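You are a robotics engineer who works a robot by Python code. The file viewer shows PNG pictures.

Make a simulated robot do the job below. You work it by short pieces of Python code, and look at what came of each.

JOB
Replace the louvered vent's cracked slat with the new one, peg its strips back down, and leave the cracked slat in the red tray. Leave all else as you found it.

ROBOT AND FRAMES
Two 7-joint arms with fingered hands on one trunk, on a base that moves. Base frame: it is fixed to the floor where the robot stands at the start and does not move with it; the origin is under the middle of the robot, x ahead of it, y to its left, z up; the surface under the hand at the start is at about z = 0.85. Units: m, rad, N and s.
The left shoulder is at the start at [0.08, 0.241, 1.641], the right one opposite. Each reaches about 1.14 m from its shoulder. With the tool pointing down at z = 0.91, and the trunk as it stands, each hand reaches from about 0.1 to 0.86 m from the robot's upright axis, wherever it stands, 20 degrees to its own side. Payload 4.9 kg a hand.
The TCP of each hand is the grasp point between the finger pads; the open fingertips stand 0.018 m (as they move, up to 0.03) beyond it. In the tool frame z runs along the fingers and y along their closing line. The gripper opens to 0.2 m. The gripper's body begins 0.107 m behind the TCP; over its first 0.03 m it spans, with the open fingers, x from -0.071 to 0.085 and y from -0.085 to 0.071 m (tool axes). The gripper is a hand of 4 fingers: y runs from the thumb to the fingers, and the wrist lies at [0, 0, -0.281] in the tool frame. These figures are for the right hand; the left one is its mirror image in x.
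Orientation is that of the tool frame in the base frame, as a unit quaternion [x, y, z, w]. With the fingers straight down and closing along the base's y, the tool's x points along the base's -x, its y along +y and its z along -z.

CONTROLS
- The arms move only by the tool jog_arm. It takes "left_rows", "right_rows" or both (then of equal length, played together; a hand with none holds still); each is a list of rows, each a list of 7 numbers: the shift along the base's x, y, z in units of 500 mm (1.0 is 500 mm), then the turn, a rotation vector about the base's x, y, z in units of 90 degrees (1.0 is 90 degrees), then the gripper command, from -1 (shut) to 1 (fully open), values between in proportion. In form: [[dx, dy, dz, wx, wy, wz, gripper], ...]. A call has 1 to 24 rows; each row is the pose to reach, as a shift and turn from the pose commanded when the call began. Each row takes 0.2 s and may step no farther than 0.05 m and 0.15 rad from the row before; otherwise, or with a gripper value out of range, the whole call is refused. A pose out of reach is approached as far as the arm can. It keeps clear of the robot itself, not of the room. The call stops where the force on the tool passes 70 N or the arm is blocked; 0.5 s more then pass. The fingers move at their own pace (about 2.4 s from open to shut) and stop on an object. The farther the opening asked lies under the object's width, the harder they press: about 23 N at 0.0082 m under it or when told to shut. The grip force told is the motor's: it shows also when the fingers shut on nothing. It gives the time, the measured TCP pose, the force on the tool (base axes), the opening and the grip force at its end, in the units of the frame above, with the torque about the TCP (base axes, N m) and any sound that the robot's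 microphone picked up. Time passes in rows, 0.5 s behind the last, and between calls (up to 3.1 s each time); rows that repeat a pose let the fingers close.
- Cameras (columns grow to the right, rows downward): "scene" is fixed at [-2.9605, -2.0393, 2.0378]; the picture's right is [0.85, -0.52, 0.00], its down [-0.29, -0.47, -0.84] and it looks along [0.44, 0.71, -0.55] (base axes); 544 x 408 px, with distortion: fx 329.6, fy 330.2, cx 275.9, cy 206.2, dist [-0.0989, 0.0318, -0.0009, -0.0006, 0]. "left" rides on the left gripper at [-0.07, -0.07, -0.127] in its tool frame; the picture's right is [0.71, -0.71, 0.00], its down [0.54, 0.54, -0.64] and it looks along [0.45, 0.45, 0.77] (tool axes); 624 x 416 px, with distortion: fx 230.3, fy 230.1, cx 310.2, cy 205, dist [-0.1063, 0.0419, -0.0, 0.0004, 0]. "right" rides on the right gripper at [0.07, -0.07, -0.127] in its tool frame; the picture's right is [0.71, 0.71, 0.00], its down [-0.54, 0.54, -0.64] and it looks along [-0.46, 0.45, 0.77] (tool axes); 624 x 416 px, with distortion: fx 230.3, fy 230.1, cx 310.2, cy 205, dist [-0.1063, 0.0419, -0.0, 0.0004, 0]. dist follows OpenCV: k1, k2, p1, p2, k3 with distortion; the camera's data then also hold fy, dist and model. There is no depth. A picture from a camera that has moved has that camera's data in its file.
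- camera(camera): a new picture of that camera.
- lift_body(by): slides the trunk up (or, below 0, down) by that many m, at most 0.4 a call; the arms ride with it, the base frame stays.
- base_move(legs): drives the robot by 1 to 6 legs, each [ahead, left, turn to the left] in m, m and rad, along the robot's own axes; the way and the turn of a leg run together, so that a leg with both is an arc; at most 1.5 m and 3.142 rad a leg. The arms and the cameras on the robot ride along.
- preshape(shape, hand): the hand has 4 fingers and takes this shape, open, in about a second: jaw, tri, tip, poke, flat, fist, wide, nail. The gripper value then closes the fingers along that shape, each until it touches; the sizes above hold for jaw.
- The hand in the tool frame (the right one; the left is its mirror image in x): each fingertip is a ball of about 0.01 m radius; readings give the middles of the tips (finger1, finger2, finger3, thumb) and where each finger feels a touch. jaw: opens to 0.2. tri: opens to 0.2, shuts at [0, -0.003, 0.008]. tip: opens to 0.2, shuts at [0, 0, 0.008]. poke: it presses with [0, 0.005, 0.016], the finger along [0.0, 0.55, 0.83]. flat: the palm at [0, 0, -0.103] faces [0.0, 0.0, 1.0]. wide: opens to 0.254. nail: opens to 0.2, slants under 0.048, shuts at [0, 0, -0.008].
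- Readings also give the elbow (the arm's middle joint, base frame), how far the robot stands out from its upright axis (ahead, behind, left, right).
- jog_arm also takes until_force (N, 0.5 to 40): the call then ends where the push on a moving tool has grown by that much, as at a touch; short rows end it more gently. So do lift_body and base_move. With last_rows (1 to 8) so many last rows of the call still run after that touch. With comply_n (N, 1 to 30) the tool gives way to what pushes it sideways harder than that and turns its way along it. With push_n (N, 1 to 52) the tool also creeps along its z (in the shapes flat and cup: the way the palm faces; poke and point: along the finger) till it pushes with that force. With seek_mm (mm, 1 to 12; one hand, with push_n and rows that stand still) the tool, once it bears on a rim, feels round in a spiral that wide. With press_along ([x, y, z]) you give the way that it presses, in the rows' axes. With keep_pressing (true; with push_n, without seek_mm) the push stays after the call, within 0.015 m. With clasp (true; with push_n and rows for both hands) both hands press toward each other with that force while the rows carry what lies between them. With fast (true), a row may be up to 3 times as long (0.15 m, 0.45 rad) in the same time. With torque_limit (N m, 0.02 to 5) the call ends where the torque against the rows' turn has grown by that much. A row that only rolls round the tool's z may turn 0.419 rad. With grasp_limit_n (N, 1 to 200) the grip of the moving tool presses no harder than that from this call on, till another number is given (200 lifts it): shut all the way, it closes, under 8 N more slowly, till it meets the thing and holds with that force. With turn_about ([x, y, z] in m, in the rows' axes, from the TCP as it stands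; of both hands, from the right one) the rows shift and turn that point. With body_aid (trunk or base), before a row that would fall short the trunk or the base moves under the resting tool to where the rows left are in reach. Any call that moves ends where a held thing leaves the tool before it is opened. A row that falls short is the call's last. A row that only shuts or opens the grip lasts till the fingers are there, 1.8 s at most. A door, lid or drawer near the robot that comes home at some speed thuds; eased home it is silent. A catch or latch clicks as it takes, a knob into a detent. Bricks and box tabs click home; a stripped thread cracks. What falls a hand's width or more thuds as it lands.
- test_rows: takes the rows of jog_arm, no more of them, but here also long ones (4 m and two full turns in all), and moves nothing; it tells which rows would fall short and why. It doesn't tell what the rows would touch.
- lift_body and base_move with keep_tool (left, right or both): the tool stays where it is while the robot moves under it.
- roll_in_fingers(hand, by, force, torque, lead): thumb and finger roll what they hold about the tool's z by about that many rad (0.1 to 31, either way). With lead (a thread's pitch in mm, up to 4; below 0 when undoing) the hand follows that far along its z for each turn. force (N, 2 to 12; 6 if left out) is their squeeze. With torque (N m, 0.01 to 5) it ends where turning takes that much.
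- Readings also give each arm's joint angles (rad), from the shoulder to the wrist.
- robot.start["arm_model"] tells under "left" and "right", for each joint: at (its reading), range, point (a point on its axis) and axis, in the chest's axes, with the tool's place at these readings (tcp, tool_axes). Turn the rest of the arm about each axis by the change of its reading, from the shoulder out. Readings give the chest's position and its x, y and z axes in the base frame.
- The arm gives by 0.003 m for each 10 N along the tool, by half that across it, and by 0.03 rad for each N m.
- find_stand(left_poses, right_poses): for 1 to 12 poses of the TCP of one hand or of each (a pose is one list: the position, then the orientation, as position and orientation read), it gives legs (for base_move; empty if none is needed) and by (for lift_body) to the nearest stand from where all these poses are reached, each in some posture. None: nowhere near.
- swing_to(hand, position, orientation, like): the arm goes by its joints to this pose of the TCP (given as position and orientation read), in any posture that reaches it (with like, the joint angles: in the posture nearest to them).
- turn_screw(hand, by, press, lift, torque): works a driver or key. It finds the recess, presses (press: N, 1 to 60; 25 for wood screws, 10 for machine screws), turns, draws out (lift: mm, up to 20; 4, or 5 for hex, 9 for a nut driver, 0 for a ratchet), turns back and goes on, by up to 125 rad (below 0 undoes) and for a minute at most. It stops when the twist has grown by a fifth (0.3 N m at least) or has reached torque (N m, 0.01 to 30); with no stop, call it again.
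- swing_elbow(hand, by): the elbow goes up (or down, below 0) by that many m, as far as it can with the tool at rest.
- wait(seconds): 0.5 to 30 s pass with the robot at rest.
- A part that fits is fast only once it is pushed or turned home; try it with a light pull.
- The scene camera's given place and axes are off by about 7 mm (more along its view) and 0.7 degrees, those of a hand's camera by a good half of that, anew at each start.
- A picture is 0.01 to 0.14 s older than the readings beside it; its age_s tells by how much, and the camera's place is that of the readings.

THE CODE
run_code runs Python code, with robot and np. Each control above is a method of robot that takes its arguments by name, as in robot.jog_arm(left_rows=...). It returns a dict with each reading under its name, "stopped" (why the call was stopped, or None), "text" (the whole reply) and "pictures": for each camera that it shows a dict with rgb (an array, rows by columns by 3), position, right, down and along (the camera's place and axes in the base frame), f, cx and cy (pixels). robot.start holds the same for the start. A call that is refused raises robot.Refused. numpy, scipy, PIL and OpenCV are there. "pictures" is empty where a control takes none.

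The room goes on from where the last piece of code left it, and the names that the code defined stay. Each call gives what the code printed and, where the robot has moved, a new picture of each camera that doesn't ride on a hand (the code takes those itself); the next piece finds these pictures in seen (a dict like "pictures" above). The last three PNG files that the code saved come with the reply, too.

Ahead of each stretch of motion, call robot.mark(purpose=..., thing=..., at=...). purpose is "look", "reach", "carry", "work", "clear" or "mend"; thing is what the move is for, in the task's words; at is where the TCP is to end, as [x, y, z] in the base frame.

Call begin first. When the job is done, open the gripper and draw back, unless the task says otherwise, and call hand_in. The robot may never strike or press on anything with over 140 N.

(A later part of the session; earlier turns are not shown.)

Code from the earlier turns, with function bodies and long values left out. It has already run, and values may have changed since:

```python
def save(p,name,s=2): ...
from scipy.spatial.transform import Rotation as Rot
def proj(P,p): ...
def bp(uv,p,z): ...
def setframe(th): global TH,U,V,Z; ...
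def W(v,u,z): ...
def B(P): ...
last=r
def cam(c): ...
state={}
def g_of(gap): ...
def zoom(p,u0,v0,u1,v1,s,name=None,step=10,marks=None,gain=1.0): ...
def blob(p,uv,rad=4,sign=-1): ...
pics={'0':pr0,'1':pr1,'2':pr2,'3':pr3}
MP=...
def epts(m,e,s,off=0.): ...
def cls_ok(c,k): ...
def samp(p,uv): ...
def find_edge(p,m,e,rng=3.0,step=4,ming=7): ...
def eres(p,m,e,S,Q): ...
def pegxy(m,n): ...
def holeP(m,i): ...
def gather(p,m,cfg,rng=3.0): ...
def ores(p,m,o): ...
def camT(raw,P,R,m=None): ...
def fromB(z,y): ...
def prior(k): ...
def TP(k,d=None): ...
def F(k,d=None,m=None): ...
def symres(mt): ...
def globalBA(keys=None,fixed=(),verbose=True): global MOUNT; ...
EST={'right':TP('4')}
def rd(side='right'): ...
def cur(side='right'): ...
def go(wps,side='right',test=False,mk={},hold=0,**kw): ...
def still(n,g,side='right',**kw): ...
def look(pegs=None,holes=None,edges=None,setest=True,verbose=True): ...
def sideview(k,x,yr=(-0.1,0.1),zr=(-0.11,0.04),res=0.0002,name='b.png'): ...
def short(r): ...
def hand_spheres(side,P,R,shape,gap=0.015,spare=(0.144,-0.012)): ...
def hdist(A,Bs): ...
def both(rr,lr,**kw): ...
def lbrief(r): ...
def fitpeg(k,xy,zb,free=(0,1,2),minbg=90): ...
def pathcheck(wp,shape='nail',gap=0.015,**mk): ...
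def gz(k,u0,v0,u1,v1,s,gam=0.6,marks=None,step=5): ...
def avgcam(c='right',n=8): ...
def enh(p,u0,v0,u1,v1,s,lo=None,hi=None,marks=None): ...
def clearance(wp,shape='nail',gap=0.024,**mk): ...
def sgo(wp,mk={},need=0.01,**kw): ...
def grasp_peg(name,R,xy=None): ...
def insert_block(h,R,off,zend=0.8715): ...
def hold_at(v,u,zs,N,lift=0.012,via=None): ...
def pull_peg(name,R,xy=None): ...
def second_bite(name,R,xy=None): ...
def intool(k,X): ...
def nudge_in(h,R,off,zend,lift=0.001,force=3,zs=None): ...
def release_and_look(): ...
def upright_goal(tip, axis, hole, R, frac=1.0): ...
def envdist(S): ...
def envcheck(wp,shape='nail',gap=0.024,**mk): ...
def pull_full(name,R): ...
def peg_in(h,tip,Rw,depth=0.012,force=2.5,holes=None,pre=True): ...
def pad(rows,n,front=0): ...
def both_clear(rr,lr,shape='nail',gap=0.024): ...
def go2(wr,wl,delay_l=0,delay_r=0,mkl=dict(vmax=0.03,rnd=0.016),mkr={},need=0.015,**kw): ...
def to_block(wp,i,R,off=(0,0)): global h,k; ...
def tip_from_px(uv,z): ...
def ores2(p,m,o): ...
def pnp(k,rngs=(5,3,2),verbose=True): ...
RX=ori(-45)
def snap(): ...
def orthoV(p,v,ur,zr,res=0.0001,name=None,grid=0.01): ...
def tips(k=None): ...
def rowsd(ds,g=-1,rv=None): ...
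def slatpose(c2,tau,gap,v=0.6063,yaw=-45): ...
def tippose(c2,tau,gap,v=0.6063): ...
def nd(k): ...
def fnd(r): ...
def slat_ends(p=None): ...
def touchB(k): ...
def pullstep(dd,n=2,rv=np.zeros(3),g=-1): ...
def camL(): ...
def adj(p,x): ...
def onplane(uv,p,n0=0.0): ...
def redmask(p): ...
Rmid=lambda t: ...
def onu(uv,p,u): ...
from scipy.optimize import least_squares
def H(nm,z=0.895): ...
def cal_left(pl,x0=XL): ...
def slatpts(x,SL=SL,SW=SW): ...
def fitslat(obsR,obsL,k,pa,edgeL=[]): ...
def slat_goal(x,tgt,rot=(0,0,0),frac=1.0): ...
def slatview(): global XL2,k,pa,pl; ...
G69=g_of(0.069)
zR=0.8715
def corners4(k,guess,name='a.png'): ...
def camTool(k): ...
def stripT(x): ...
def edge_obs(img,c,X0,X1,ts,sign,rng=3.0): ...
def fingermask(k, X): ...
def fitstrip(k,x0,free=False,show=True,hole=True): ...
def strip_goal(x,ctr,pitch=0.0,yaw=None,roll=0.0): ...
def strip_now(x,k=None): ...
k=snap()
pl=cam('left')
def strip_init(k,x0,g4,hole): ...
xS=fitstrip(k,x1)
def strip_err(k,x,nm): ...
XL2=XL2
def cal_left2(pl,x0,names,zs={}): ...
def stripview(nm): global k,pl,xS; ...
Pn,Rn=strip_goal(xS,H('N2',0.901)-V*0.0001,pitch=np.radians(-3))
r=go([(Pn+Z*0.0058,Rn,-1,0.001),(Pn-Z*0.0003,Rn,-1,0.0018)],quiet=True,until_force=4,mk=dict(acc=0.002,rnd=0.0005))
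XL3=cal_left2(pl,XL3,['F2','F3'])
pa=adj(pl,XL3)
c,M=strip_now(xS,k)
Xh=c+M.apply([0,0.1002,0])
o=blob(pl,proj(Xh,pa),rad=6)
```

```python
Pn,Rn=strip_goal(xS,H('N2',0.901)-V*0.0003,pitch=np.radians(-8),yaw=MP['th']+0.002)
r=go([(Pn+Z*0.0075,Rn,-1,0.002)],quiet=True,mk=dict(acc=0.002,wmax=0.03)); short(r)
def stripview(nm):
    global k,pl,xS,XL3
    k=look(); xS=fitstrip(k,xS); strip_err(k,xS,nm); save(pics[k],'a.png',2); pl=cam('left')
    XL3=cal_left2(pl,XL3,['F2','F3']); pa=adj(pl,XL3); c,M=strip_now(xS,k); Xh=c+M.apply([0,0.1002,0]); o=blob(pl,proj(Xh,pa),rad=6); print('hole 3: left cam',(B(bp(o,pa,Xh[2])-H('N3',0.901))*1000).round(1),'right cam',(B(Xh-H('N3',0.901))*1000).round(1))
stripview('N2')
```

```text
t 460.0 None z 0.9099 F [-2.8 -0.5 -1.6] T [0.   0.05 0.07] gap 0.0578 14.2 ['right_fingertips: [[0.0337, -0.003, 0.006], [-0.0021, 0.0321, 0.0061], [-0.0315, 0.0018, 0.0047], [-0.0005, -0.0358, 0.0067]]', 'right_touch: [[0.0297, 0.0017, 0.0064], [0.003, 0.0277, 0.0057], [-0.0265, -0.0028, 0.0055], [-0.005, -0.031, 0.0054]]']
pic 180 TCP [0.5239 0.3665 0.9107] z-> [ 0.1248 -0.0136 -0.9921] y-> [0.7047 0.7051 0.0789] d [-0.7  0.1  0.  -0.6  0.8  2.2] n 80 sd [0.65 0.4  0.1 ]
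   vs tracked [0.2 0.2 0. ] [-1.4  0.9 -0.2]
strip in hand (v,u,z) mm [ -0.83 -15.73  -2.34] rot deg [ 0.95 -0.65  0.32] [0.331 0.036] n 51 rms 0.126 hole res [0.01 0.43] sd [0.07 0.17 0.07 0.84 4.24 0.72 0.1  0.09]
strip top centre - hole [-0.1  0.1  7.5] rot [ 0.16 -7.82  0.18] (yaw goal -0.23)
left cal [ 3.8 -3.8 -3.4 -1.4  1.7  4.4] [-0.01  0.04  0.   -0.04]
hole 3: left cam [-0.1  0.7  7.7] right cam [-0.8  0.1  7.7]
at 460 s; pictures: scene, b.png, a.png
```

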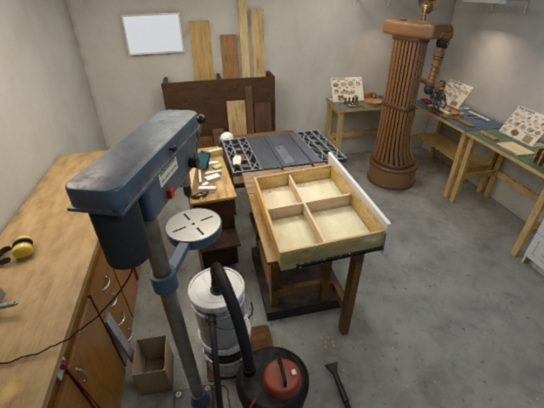

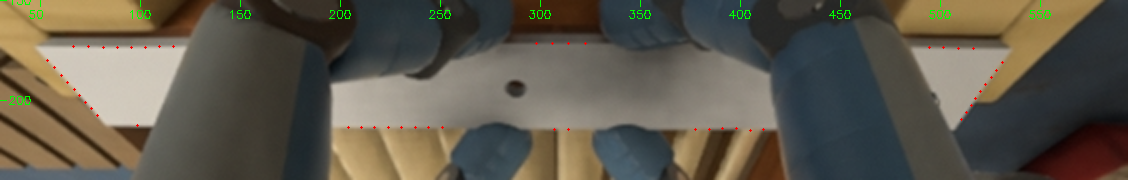

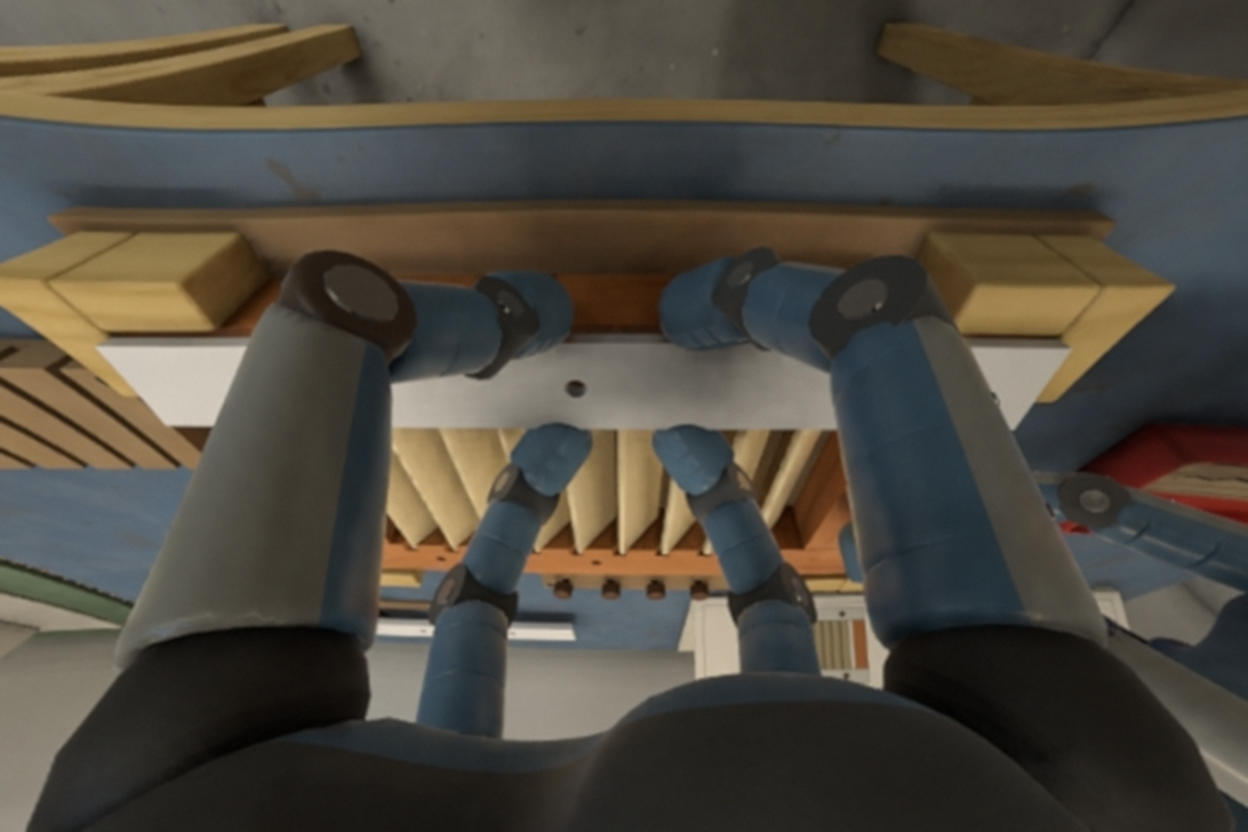

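```python
for i in range(3):
    q=robot.camera(camera='right'); print([ (n,q[n]) for n in q if 'ft_' in n or n=='t'])
print(hdist(hand_spheres('right',*rd(),'jaw',0.05),hand_spheres('left',*rd('left'),'jaw',0)))
print(B(np.array(last['right_elbow'])),B(np.array(last['left_elbow'])),last['right_joint angles'])
save(pl,'l.png',2)
```

```text
[]
[]
[]
(np.float64(0.0682), array([0.56 , 0.409, 0.96 ]), array([0.586, 0.495, 0.938]))
[0.14633249 0.12710005 1.2001    ] [0.22158772 0.77390331 1.2535    ] [-0.187, -0.255, -0.103, 1.902, -0.11, -1.552, -0.173]
at 460 s; pictures: l.png
```

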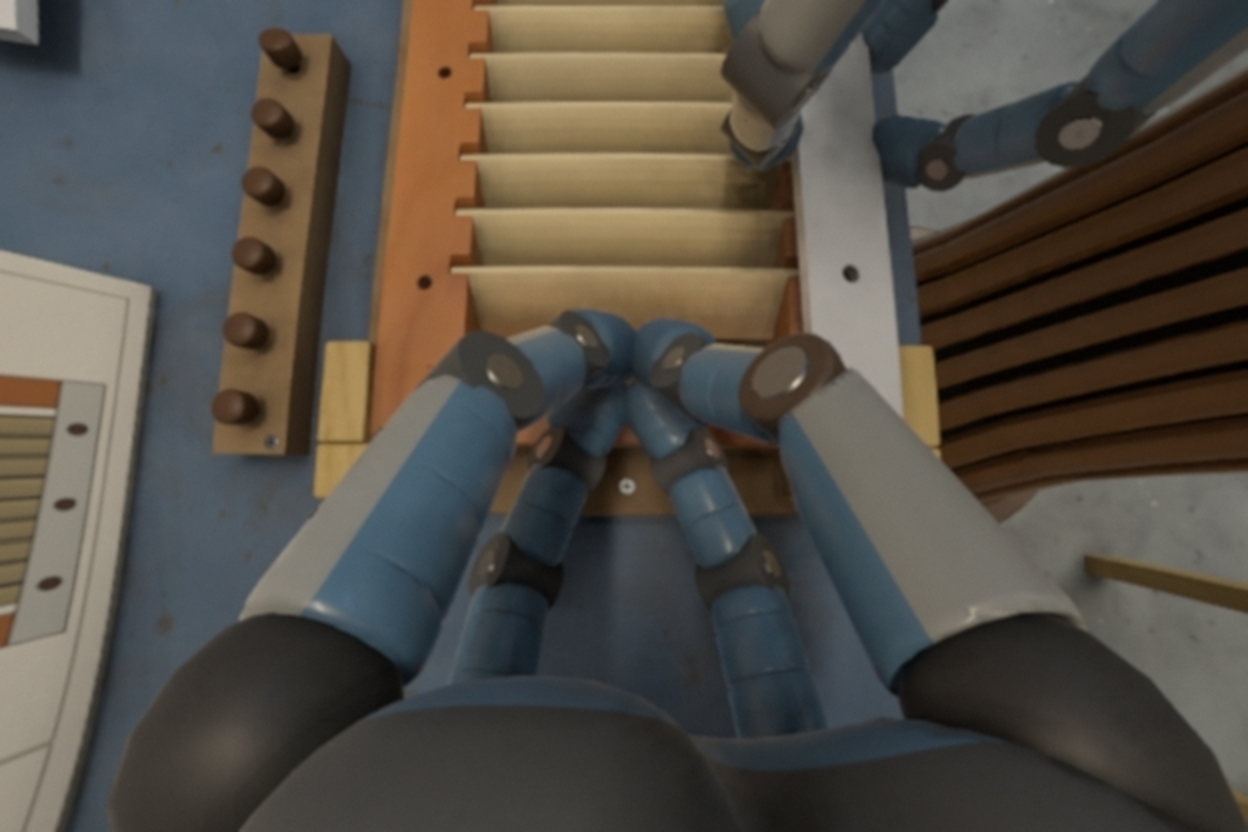

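```python
Pn,Rn=strip_goal(xS,H('N2',0.901)-V*0.0002-U*0.0002,pitch=np.radians(-7.8),yaw=MP['th']+0.003)
r=go([(Pn+Z*0.0022,Rn,-1,0.002)],quiet=True,until_force=9,mk=dict(acc=0.002)); short(r)
stripview('N2')
```

```text
t 461.1 None z 0.9046 F [-3.2 -0.   5. ] T [-0.01  0.03  0.07] gap 0.0581 13.5 ['right_fingertips: [[0.0335, -0.0026, 0.0064], [-0.0021, 0.0321, 0.0061], [-0.0315, 0.0018, 0.0047], [0.0005, -0.0365, 0.006]]', 'right_touch: [[0.0289, 0.0018, 0.008], [0.0032, 0.028, 0.0061], [-0.0282, -0.0036, 0.0074], [-0.0045, -0.0312, 0.0053]]']
pic 181 TCP [0.524  0.3663 0.9062] z-> [ 0.1231 -0.0161 -0.9923] y-> [0.7095 0.7005 0.0766] d [ 0.2  0.2 -0.  -1.2  3.3  0.5] n 71 sd [0.29 0.37 0.1 ]
   vs tracked [0.1 0.1 0.9] [ 0.7  1.2 -2.3]
strip in hand (v,u,z) mm [ -0.87 -15.62  -2.19] rot deg [ 0.72 -0.64  0.32] [0.331  0.0359] n 51 rms 0.093 hole res [0.03 0.42] sd [0.07 0.17 0.07 0.84 4.53 0.73 0.1  0.11]
strip top centre - hole [-0.2  0.   3.2] rot [-0.19 -7.72 -0.22] (yaw goal -0.23)
left cal [ 3.8 -3.9 -3.3 -1.4  1.5  4. ] [ 0.02  0.01 -0.02 -0.01]
hole 3: left cam [-0.1  0.3  2.9] right cam [-0.2  0.   2.9]
at 461 s; pictures: scene, b.png, a.png
```

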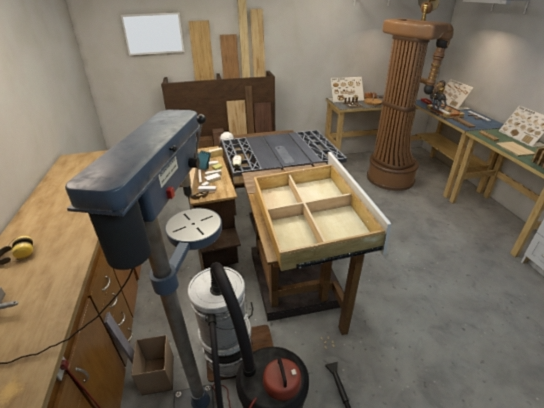

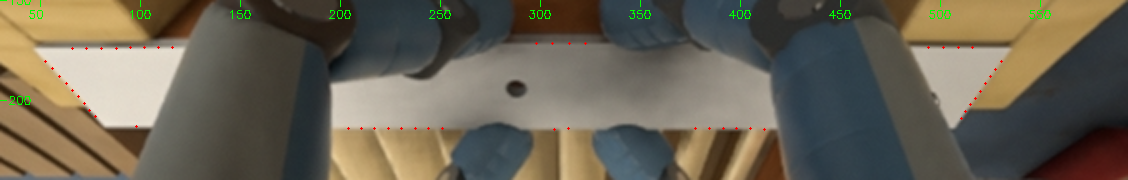

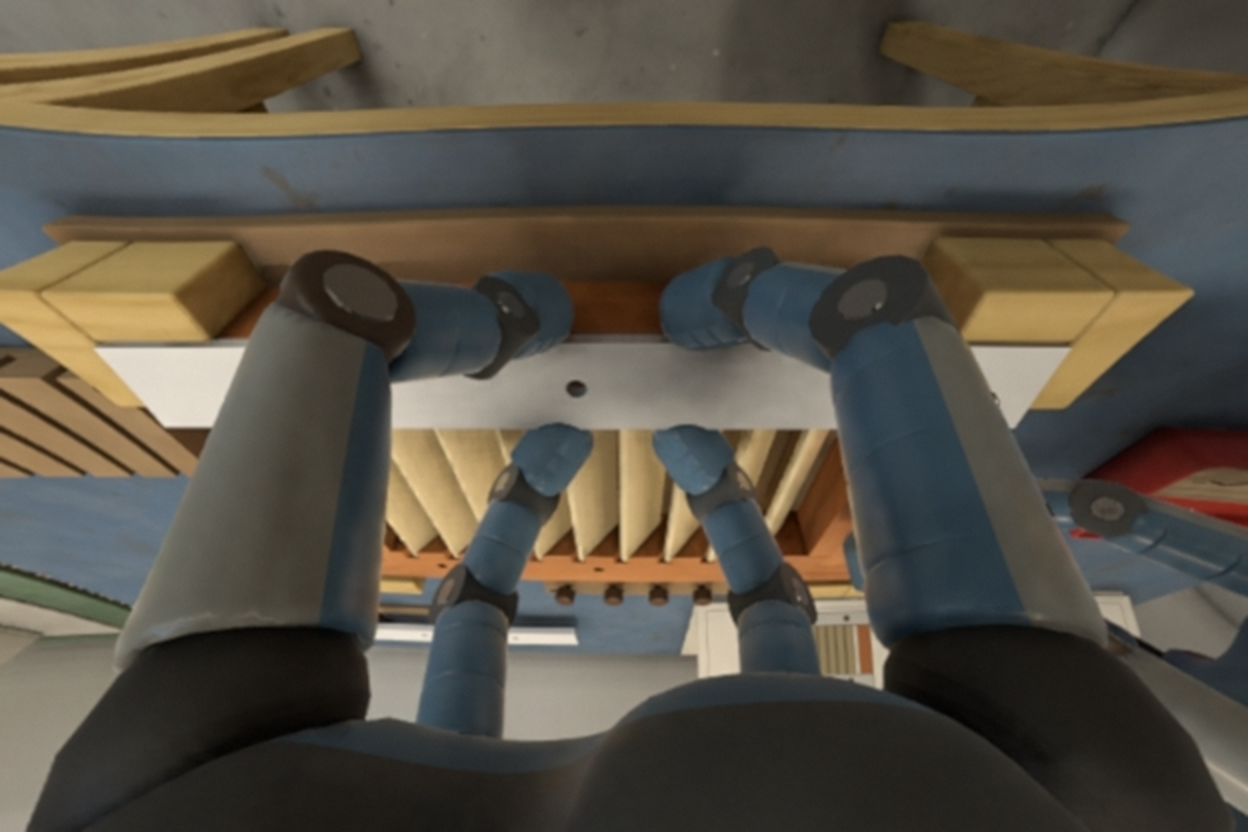

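```python
P,R=cur()
r=go([(P-V*0.0008-Z*0.0003,R,-1,0.002)],quiet=True); short(r)
robot.mark(purpose='clear',thing='near strip on the louvered vent',at=(P+Z*0.04).tolist())
r=still(1,g_of(0.071),quiet=True,grasp_limit_n=200); short(r)
k=look(); save(pics[k],'a.png',2); pl=cam('left'); zoom(pl,390,0,480,230,4,'l.png',step=20)
x1=xS.copy(); P,R=TP(k); Rs0=RX.inv()*Rot.from_matrix(np.stack([V,U,Z],1))
def strip_x_from_world(k,c,yaw):
    P,R=TP(k); o=R.inv().apply(c-P); Mw=Rot.from_rotvec(Z*yaw)*Rot.from_matrix(np.stack([V,U,Z],1))
    return np.r_[Rs0.inv().apply(o),(Rs0.inv()*R.inv()*Mw).as_rotvec()]
xF=fitstrip(k,strip_x_from_world(k,H('N2',0.901),MP['th'])); strip_err(k,xF,'N2')
XL3=cal_left2(pl,XL3,['F2','F3']); pa=adj(pl,XL3); o=blob(pl,proj(H('N3',0.901),pa),rad=6); print('N3 by left cam',(B(bp(o,pa,0.901)-H('N3',0.901))*1000).round(1))
```

```text
t 461.8 None z 0.9046 F [-1.9  0.4  3.1] T [-0.09 -0.01  0.12] gap 0.0579 13.9 ['right_fingertips: [[0.033, -0.0025, 0.0056], [-0.0021, 0.0321, 0.0061], [-0.0315, 0.0018, 0.0047], [0.0005, -0.0365, 0.006]]', 'right_touch: [[0.0295, 0.0019, 0.0073], [0.0031, 0.0279, 0.0057], [-0.0282, -0.0028, 0.0087], [-0.0056, -0.0313, 0.0056]]']
t 463.8 None z 0.9041 F [-0.4 -0.1  1.6] T [-0.01  0.01  0.01] gap 0.0735 0.0 ['right_fingertips: [[0.0446, -0.0004, 0.0081], [0.0022, 0.0531, 0.0096], [-0.0461, -0.0002, 0.0081], [0.0003, -0.0454, 0.0074]]']
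pic 182 TCP [0.5235 0.3663 0.9057] z-> [ 0.124  -0.0169 -0.9921] y-> [0.712  0.698  0.0771] d [-0.5  0.1  0.4 -1.2  2.9 -0.5] n 79 sd [0.27 0.36 0.1 ]
   vs tracked [ 0.3 -0.  -0.2] [-0.3 -1.  -3.6]
strip in hand (v,u,z) mm [ -0.02 -15.74  -5.21] rot deg [0.83 7.35 0.49] [0.331 0.036] n 42 rms 0.084 hole res [0.04 0.22] sd [0.09 0.17 0.08 0.89 4.09 0.96 0.1  0.1 ]
strip top centre - hole [ 0.5 -0.2 -0.2] rot [-0.07  0.21 -0.31] (yaw goal -0.23)
left cal [ 3.7 -3.9 -3.4 -1.3  1.6  4.3] [-0.02  0.02  0.02 -0.02]
N3 by left cam [ 1.  -0.1  0. ]
at 464 s; pictures: scene, a.png, l.png, b.png
```

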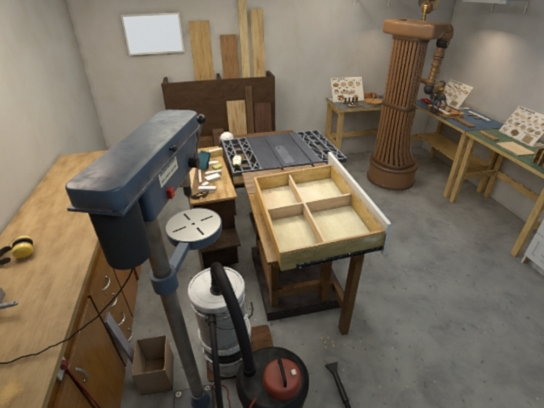

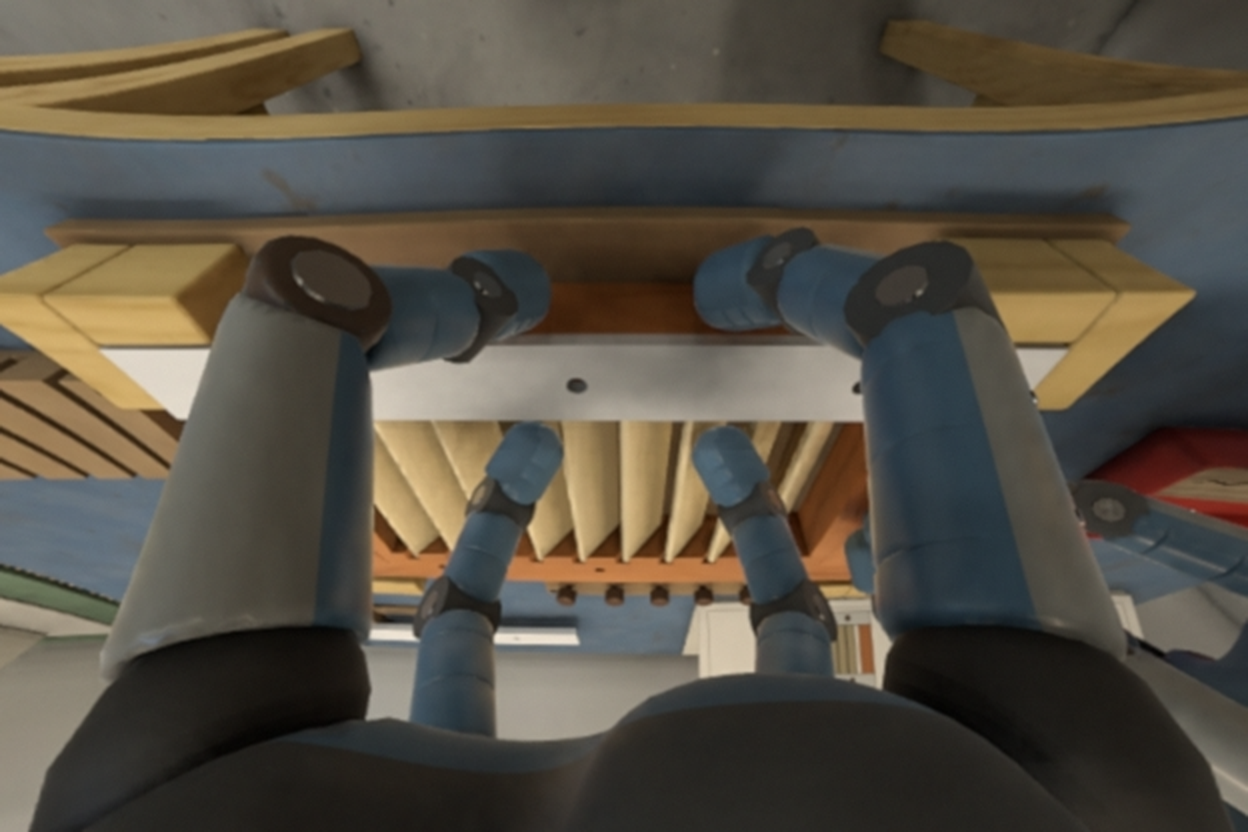

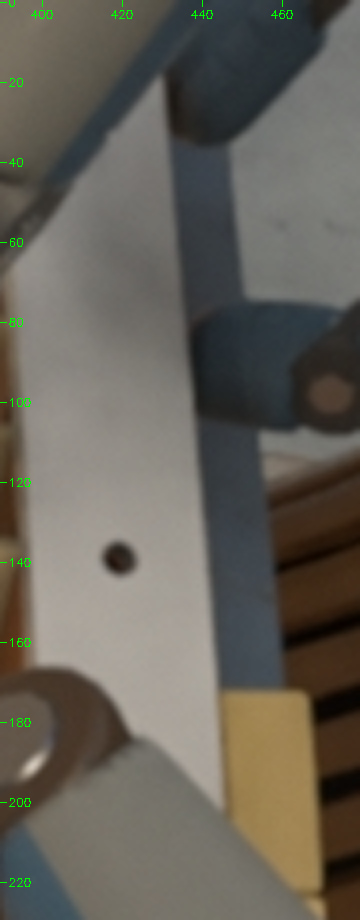

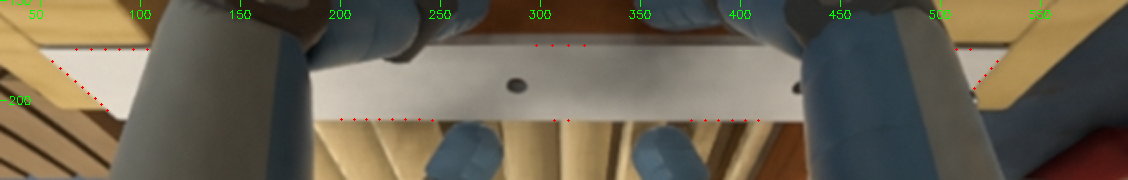

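```python
kNS=k; P,R=cur()
PF=W(0.9275,0.1535,0.8757); Rg=Rot.from_rotvec(Z*np.radians(1.0))*RX
wp=[(P+Z*0.025,R,g_of(0.071),0.015),(W(0.56,0.33,0.955),R,G69),(W(0.90,0.165,0.945),Rg,G69),(PF+Z*0.05,Rg,G69,0.03),(PF+Z*0.023,Rg,G69,0.015)]
go(wp,test=True,mk=dict(rnd=0.02)); print(envcheck(wp,'jaw',0.069,rnd=0.02),clearance(wp,'jaw',0.069,rnd=0.02))
robot.mark(purpose='reach',thing='far strip of the louvered vent',at=PF.tolist())
r=sgo(wp,quiet=True,mk=dict(rnd=0.02),need=-1); short(r)
k=snap(); save(pics[k],'a.png',2); print(B(TP(k)[0]),B(rd()[0]))
pl=cam('left'); save(pl,'l.png',2)
```

```text
16 rows every row is in reach
{'blkF1': 0.149, 'blkF1b': 0.15, 'blkF0': 0.029, 'blkF0b': 0.031, 'vent': -0.012, 'pegblock': 0.066, 'base': 0.021, 'bench': 0.028, 'card': 0.181} 0.0673
t 467.5 None z 0.8984 F [ 0.6 -0.9  0.1] T [-0.04 -0.    0.01] gap 0.0683 0.0 ['right_fingertips: [[0.0435, 0.0003, 0.0082], [0.0002, 0.0436, 0.0078], [-0.045, 0.0001, 0.0081], [0.0006, -0.044, 0.0079]]']
[0.92837804 0.15143969 0.89847846] [0.92691312 0.1518615  0.8984    ]
at 467 s; pictures: scene, a.png, l.png
```

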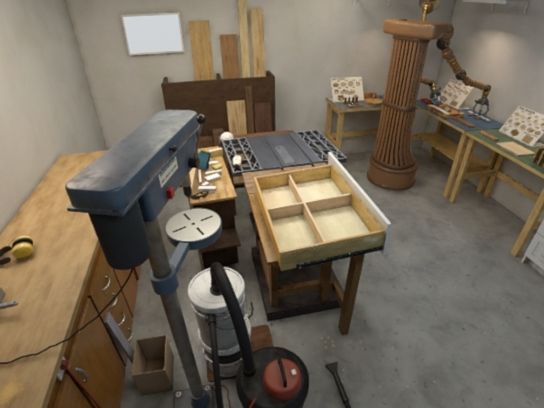

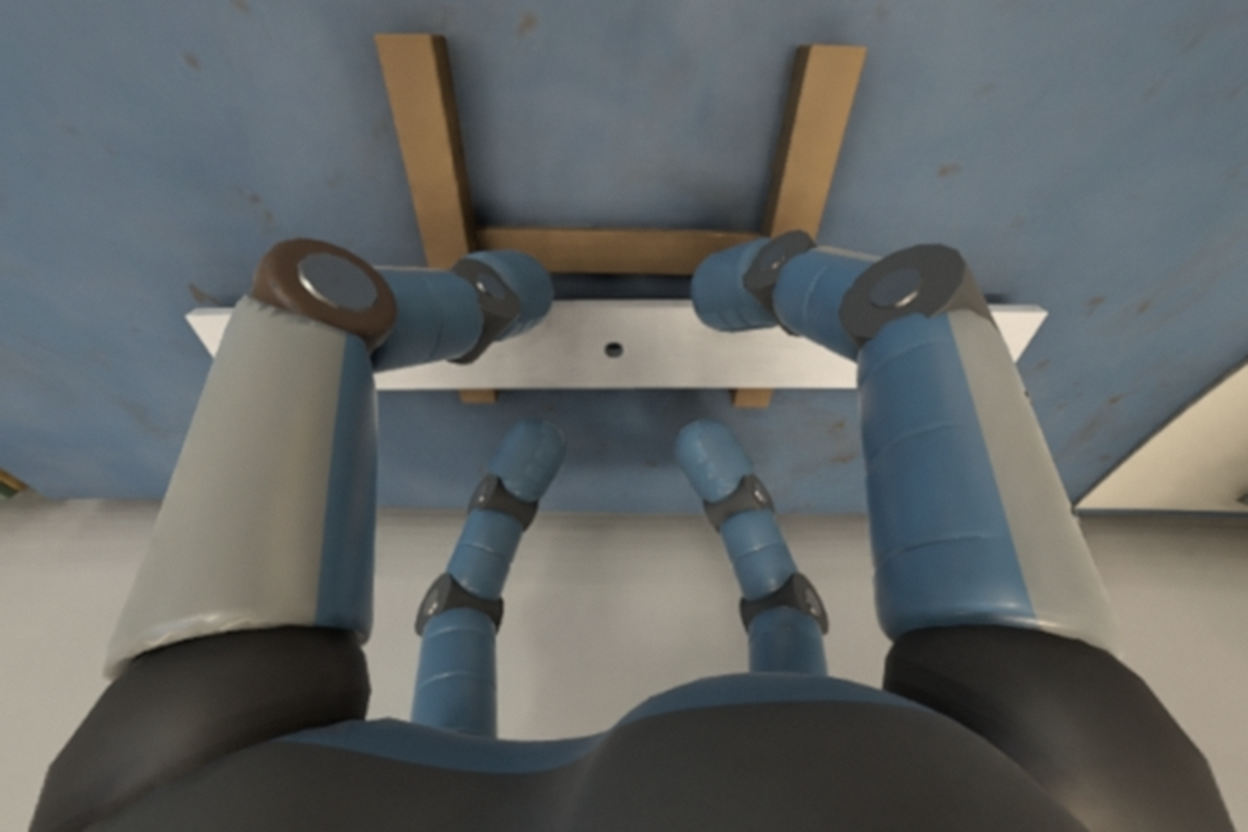

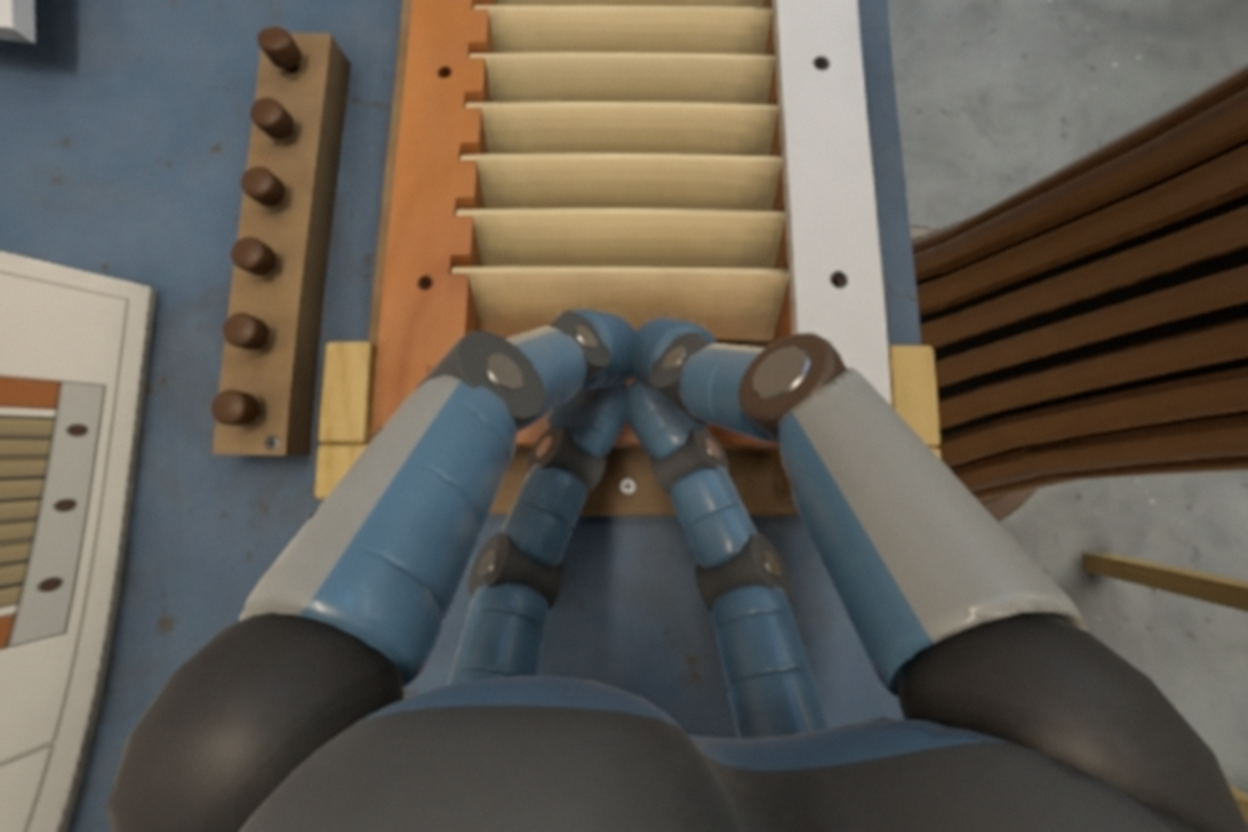

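```python
hc=bp(blob(pics[k],(307,174.5),rad=6),F(k),zR); c1=bp((93,158),F(k),zR); c2=bp((523.3,156),F(k),zR)
yaw=np.arctan2(-B(c2-c1)[0],B(c2-c1)[1]); print(B(hc),B(c1),B(c2),np.degrees(yaw))
EST['right']=TP(k); P,R=cur(); print(np.degrees(B((R*RX.inv()).as_rotvec())))
Rg=Rot.from_rotvec(Z*yaw)*RX
Pg=W(B(hc)[0]+0.0003,B(hc)[1]+0.0035,0.8765); print(B(Pg))
r=go([(Pg+Z*0.014,Rg,G69,0.01),(Pg,Rg,g_of(0.066),0.006)],quiet=True,until_force=3,mk=dict(rnd=0.005,acc=0.006)); short(r)
k=snap(); save(pics[k],'a.png',2); print(B(TP(k)[0]),B(rd()[0]))
hc=bp(blob(pics[k],proj(hc,F(k)),rad=6),F(k),zR); print(B(hc),B(hc-TP(k)[0])*1000)
```

```text
[0.92740485 0.148287   0.8715    ] [ 0.91417623 -0.01592991  0.8715    ] [0.90624734 0.31278219 0.8715    ] 1.3817680876990461
[-0.17791839 -0.28658251  1.12111677]
[0.92770485 0.151787   0.8765    ]
t 469.1 stopped in row 4 (right hand): the force on the tool changed by as much as was asked; the commanded pose now lies on the row's line, as far along as the tool got z 0.8728 F [-0.2 -0.2 -0.8] T [-0.01  0.05  0.03] gap 0.0659 0.0 ['right_fingertips: [[0.0424, -0.0007, 0.0081], [-0.0001, 0.0429, 0.0082], [-0.0436, -0.0004, 0.008], [0.0001, -0.0423, 0.0076]]']
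[0.92973533 0.1523466  0.87367414] [0.929126   0.15249647 0.8728    ]
[0.92688789 0.14843693 0.8715    ] [-2.8474386  -3.90967832 -2.1741417 ]
at 469 s; pictures: scene, a.png
```

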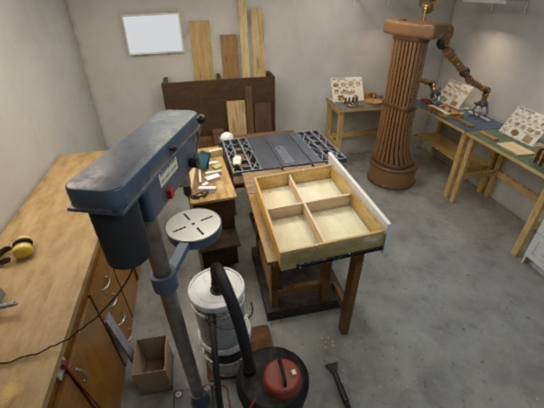

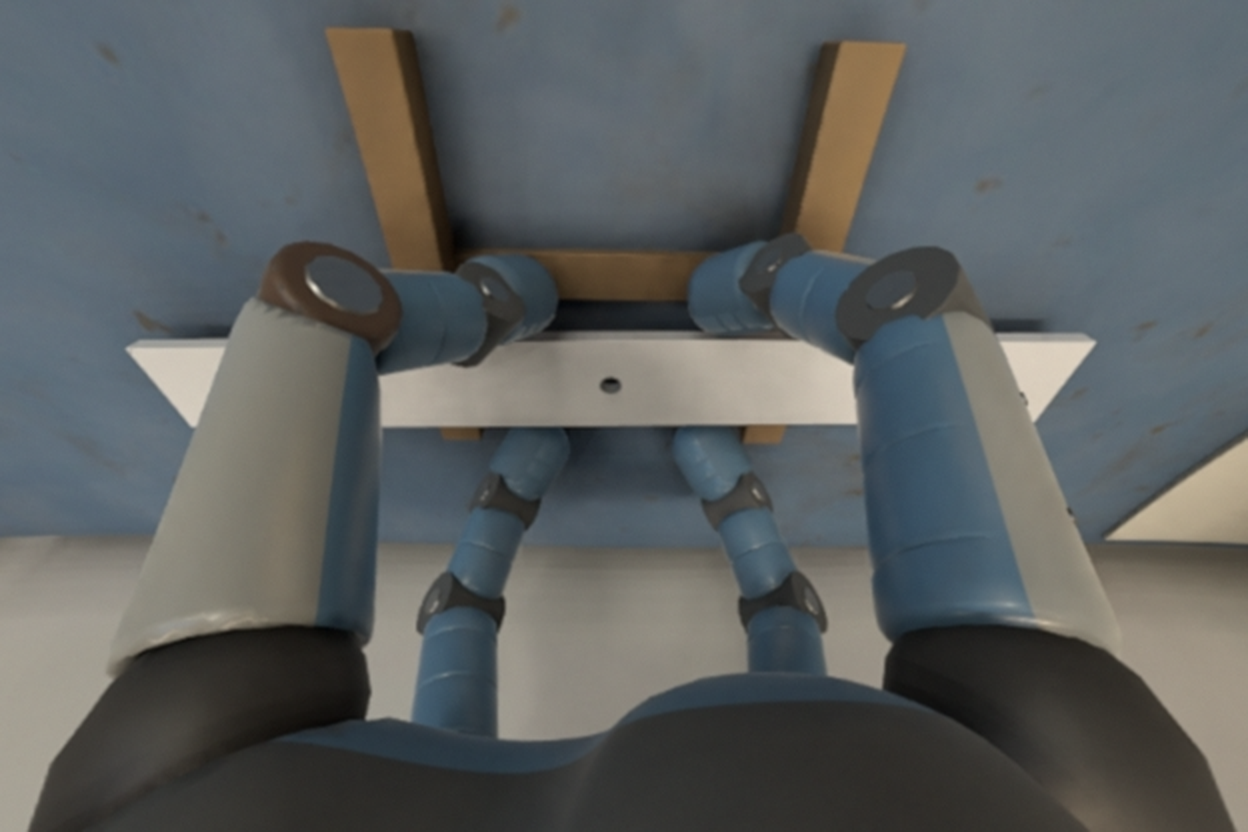

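```python
EST['right']=TP(k); P,R=cur()
r=go([(P+Z*0.0022-V*0.0024,R,state['rightg'],0.003)],quiet=True,mk=dict(acc=0.004)); short(r)
r=still(1,-1,quiet=True,grasp_limit_n=14); short(r)
k=snap(); save(pics[k],'a.png',2); print(B(TP(k)[0]),B(rd()[0]))
hb=blob(pics[k],blob(pics[k],proj(hc,F(k)),rad=12),rad=6); hc2=bp(hb,F(k),zR); print(B(hc2),B(hc2-TP(k)[0])*1000)
xS=fitstrip(k,strip_x_from_world(k,hc2,np.radians(1.3)))
```

```text
t 470.6 None z 0.8785 F [-0.4  0.3 -0.1] T [ 0.02  0.02 -0.01] gap 0.0658 0.0 ['right_fingertips: [[0.0424, -0.0007, 0.0081], [-0.0001, 0.0429, 0.0082], [-0.0436, -0.0004, 0.008], [0.0001, -0.0423, 0.0076]]']
t 471.9 None z 0.8805 F [ 0.1 -0.1  0.9] T [-0.1   0.01  0.04] gap 0.053 4.4 ['right_fingertips: [[0.0302, -0.0033, 0.0064], [-0.0028, 0.0309, 0.0056], [-0.0309, 0.004, 0.0062], [0.0002, -0.0315, 0.0059]]', 'right_touch: [[0.0267, 0.0013, 0.0124], [0.0015, 0.0275, 0.013], [-0.029, 0.0005, 0.0134], [-0.003, -0.0276, 0.0098]]']
[0.92420239 0.15308463 0.88110709] [0.9227059  0.15309001 0.8805    ]
[0.9239961  0.14963374 0.8715    ] [-0.20629102 -3.45089793 -9.60709054]
strip in hand (v,u,z) mm [-0.03 -3.39 -9.76] rot deg [-0.03 -0.85  1.54] [0.331  0.0362] n 48 rms 0.735 hole res [0.1  0.15] sd [0.14 0.2  0.07 1.03 7.65 1.63 0.1  0.24]
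at 472 s; pictures: scene, a.png, b.png
```

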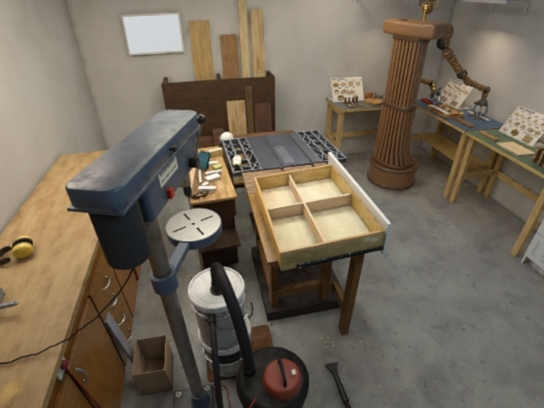

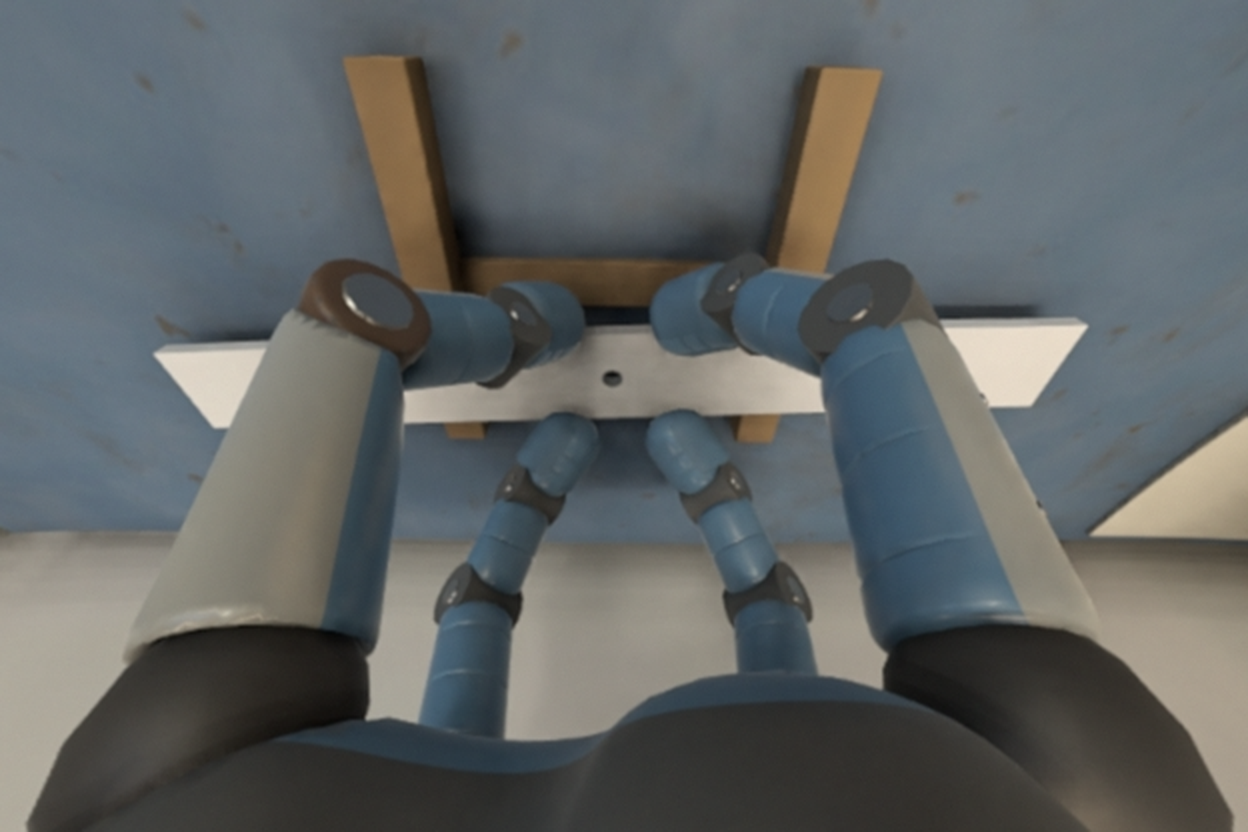

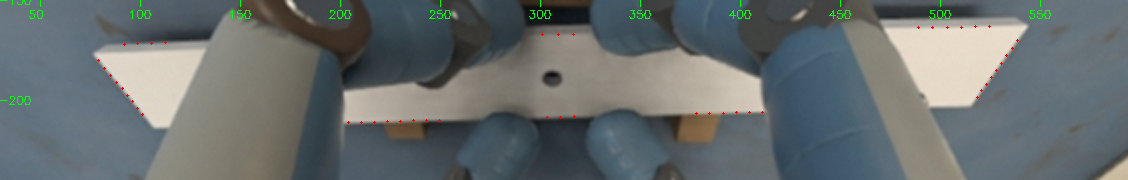

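```python
c1=bp((77,177),F(k),zR); c2=bp((544,163),F(k),zR); yaw=np.arctan2(-B(c2-c1)[0],B(c2-c1)[1]); print(np.degrees(yaw))
EST['right']=TP(k); P,R=cur(); Rg=Rot.from_rotvec(Z*yaw)*RX
Pg=W(B(hc2)[0],B(hc2)[1]+0.0035,0.8757)
robot.mark(purpose='mend',thing='far strip of the louvered vent',at=Pg.tolist())
r=still(1,g_of(0.066),quiet=True,grasp_limit_n=200)
r=go([(Pg,Rg,g_of(0.066),0.003)],quiet=True,mk=dict(acc=0.003,wmax=0.4),hold=1); short(r)
k=snap(); save(pics[k],'a.png',2); print(B(TP(k)[0]),B(rd()[0]))
hb=blob(pics[k],blob(pics[k],proj(hc2,F(k)),rad=12),rad=6); hc2=bp(hb,F(k),zR); print(B(hc2),B(hc2-TP(k)[0])*1000)
```

```text
2.893982600372759
t 474.5 None z 0.8746 F [1.1 0.6 1.2] T [-0.05 -0.01 -0.01] gap 0.067 0.1 ['right_fingertips: [[0.0414, 0.0005, 0.0079], [0.0, 0.0423, 0.0079], [-0.0426, 0.0003, 0.0076], [-0.0002, -0.0434, 0.0076]]', 'right_touch: [-, -, -, [-0.0036, -0.0447, 0.0188]]']
[0.92466882 0.15277575 0.87440826] [0.92491877 0.15372498 0.8746    ]
[0.9236302  0.14934239 0.8715    ] [-1.0386197  -3.43336659 -2.90825697]
at 475 s; pictures: scene, a.png
```

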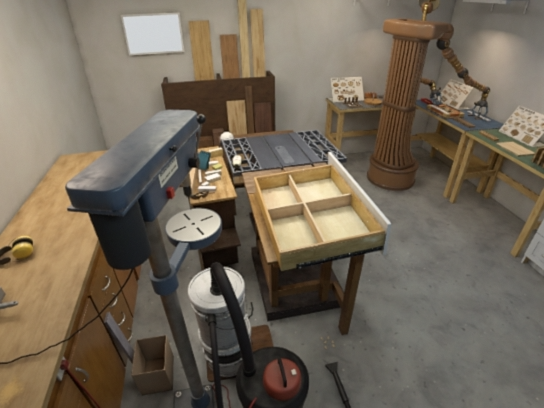

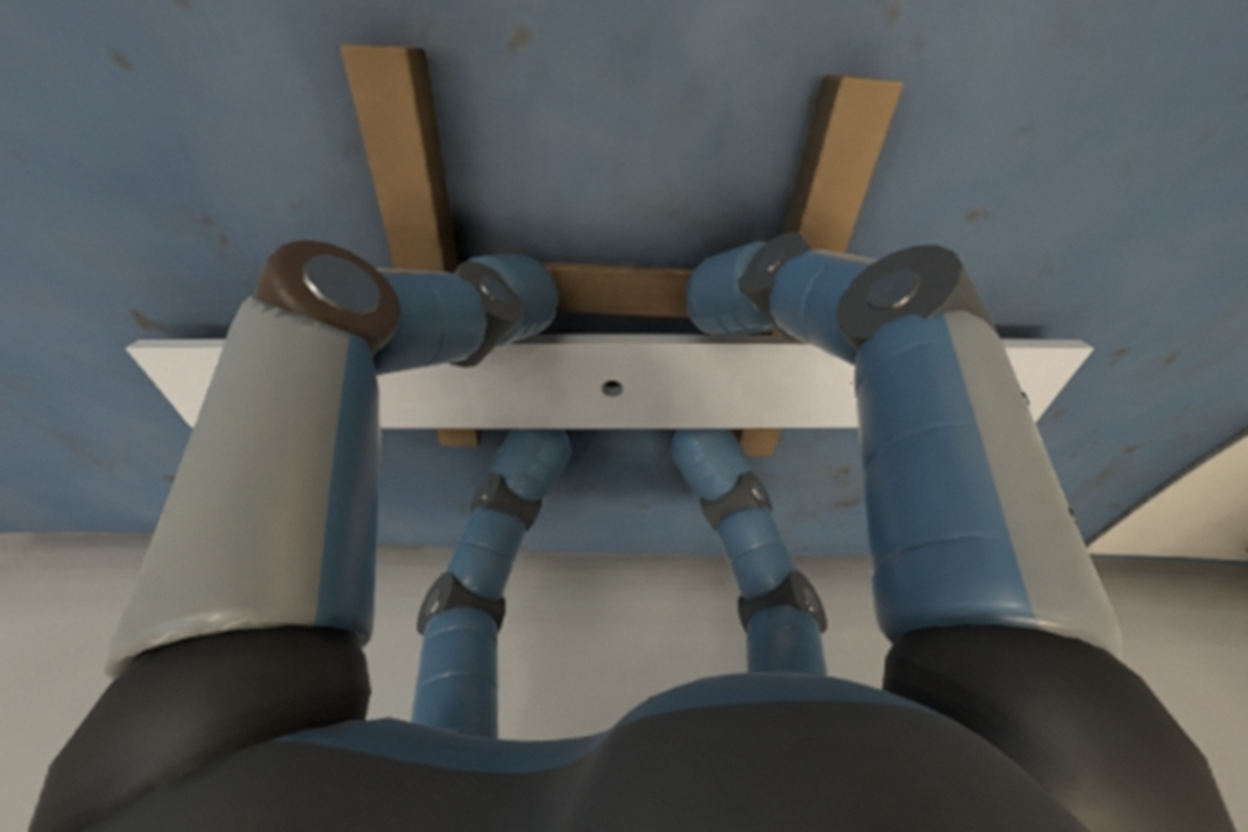

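```python
robot.mark(purpose='reach',thing='far strip of the louvered vent',at=Pg.tolist())
r=still(1,-1,quiet=True,grasp_limit_n=14); short(r)
k=snap(); save(pics[k],'a.png',2); print(B(TP(k)[0]),B(rd()[0]))
hb=blob(pics[k],blob(pics[k],proj(hc2,F(k)),rad=14),rad=6); hc3=bp(hb,F(k),zR); print(B(hc3),B(hc3-TP(k)[0])*1000)
xS=fitstrip(k,strip_x_from_world(k,hc3,yaw))
```

```text
t 475.6 None z 0.8743 F [-0.1 -0.2  1.1] T [-0.05 -0.02 -0.01] gap 0.0549 13.6 ['right_fingertips: [[0.0345, -0.002, 0.0061], [-0.002, 0.0317, 0.0065], [-0.033, 0.0013, 0.0059], [0.0, -0.0345, 0.0063]]', 'right_touch: [[0.0285, 0.0024, 0.0056], [0.0023, 0.027, 0.0057], [-0.0272, -0.0025, 0.006], [-0.0039, -0.0306, 0.0071]]']
[0.92463571 0.15291216 0.87408191] [0.92485531 0.15391464 0.8743    ]
[0.92346393 0.15079733 0.8715    ] [-1.17177951 -2.11482998 -2.5819061 ]
strip in hand (v,u,z) mm [-0.93 -2.06 -2.27] rot deg [-0.37 -1.45  1.12] [0.331 0.036] n 47 rms 0.084 hole res [0.01 0.66] sd [0.08 0.17 0.06 0.83 4.6  0.96 0.1  0.1 ]
at 476 s; pictures: scene, a.png, b.png
```

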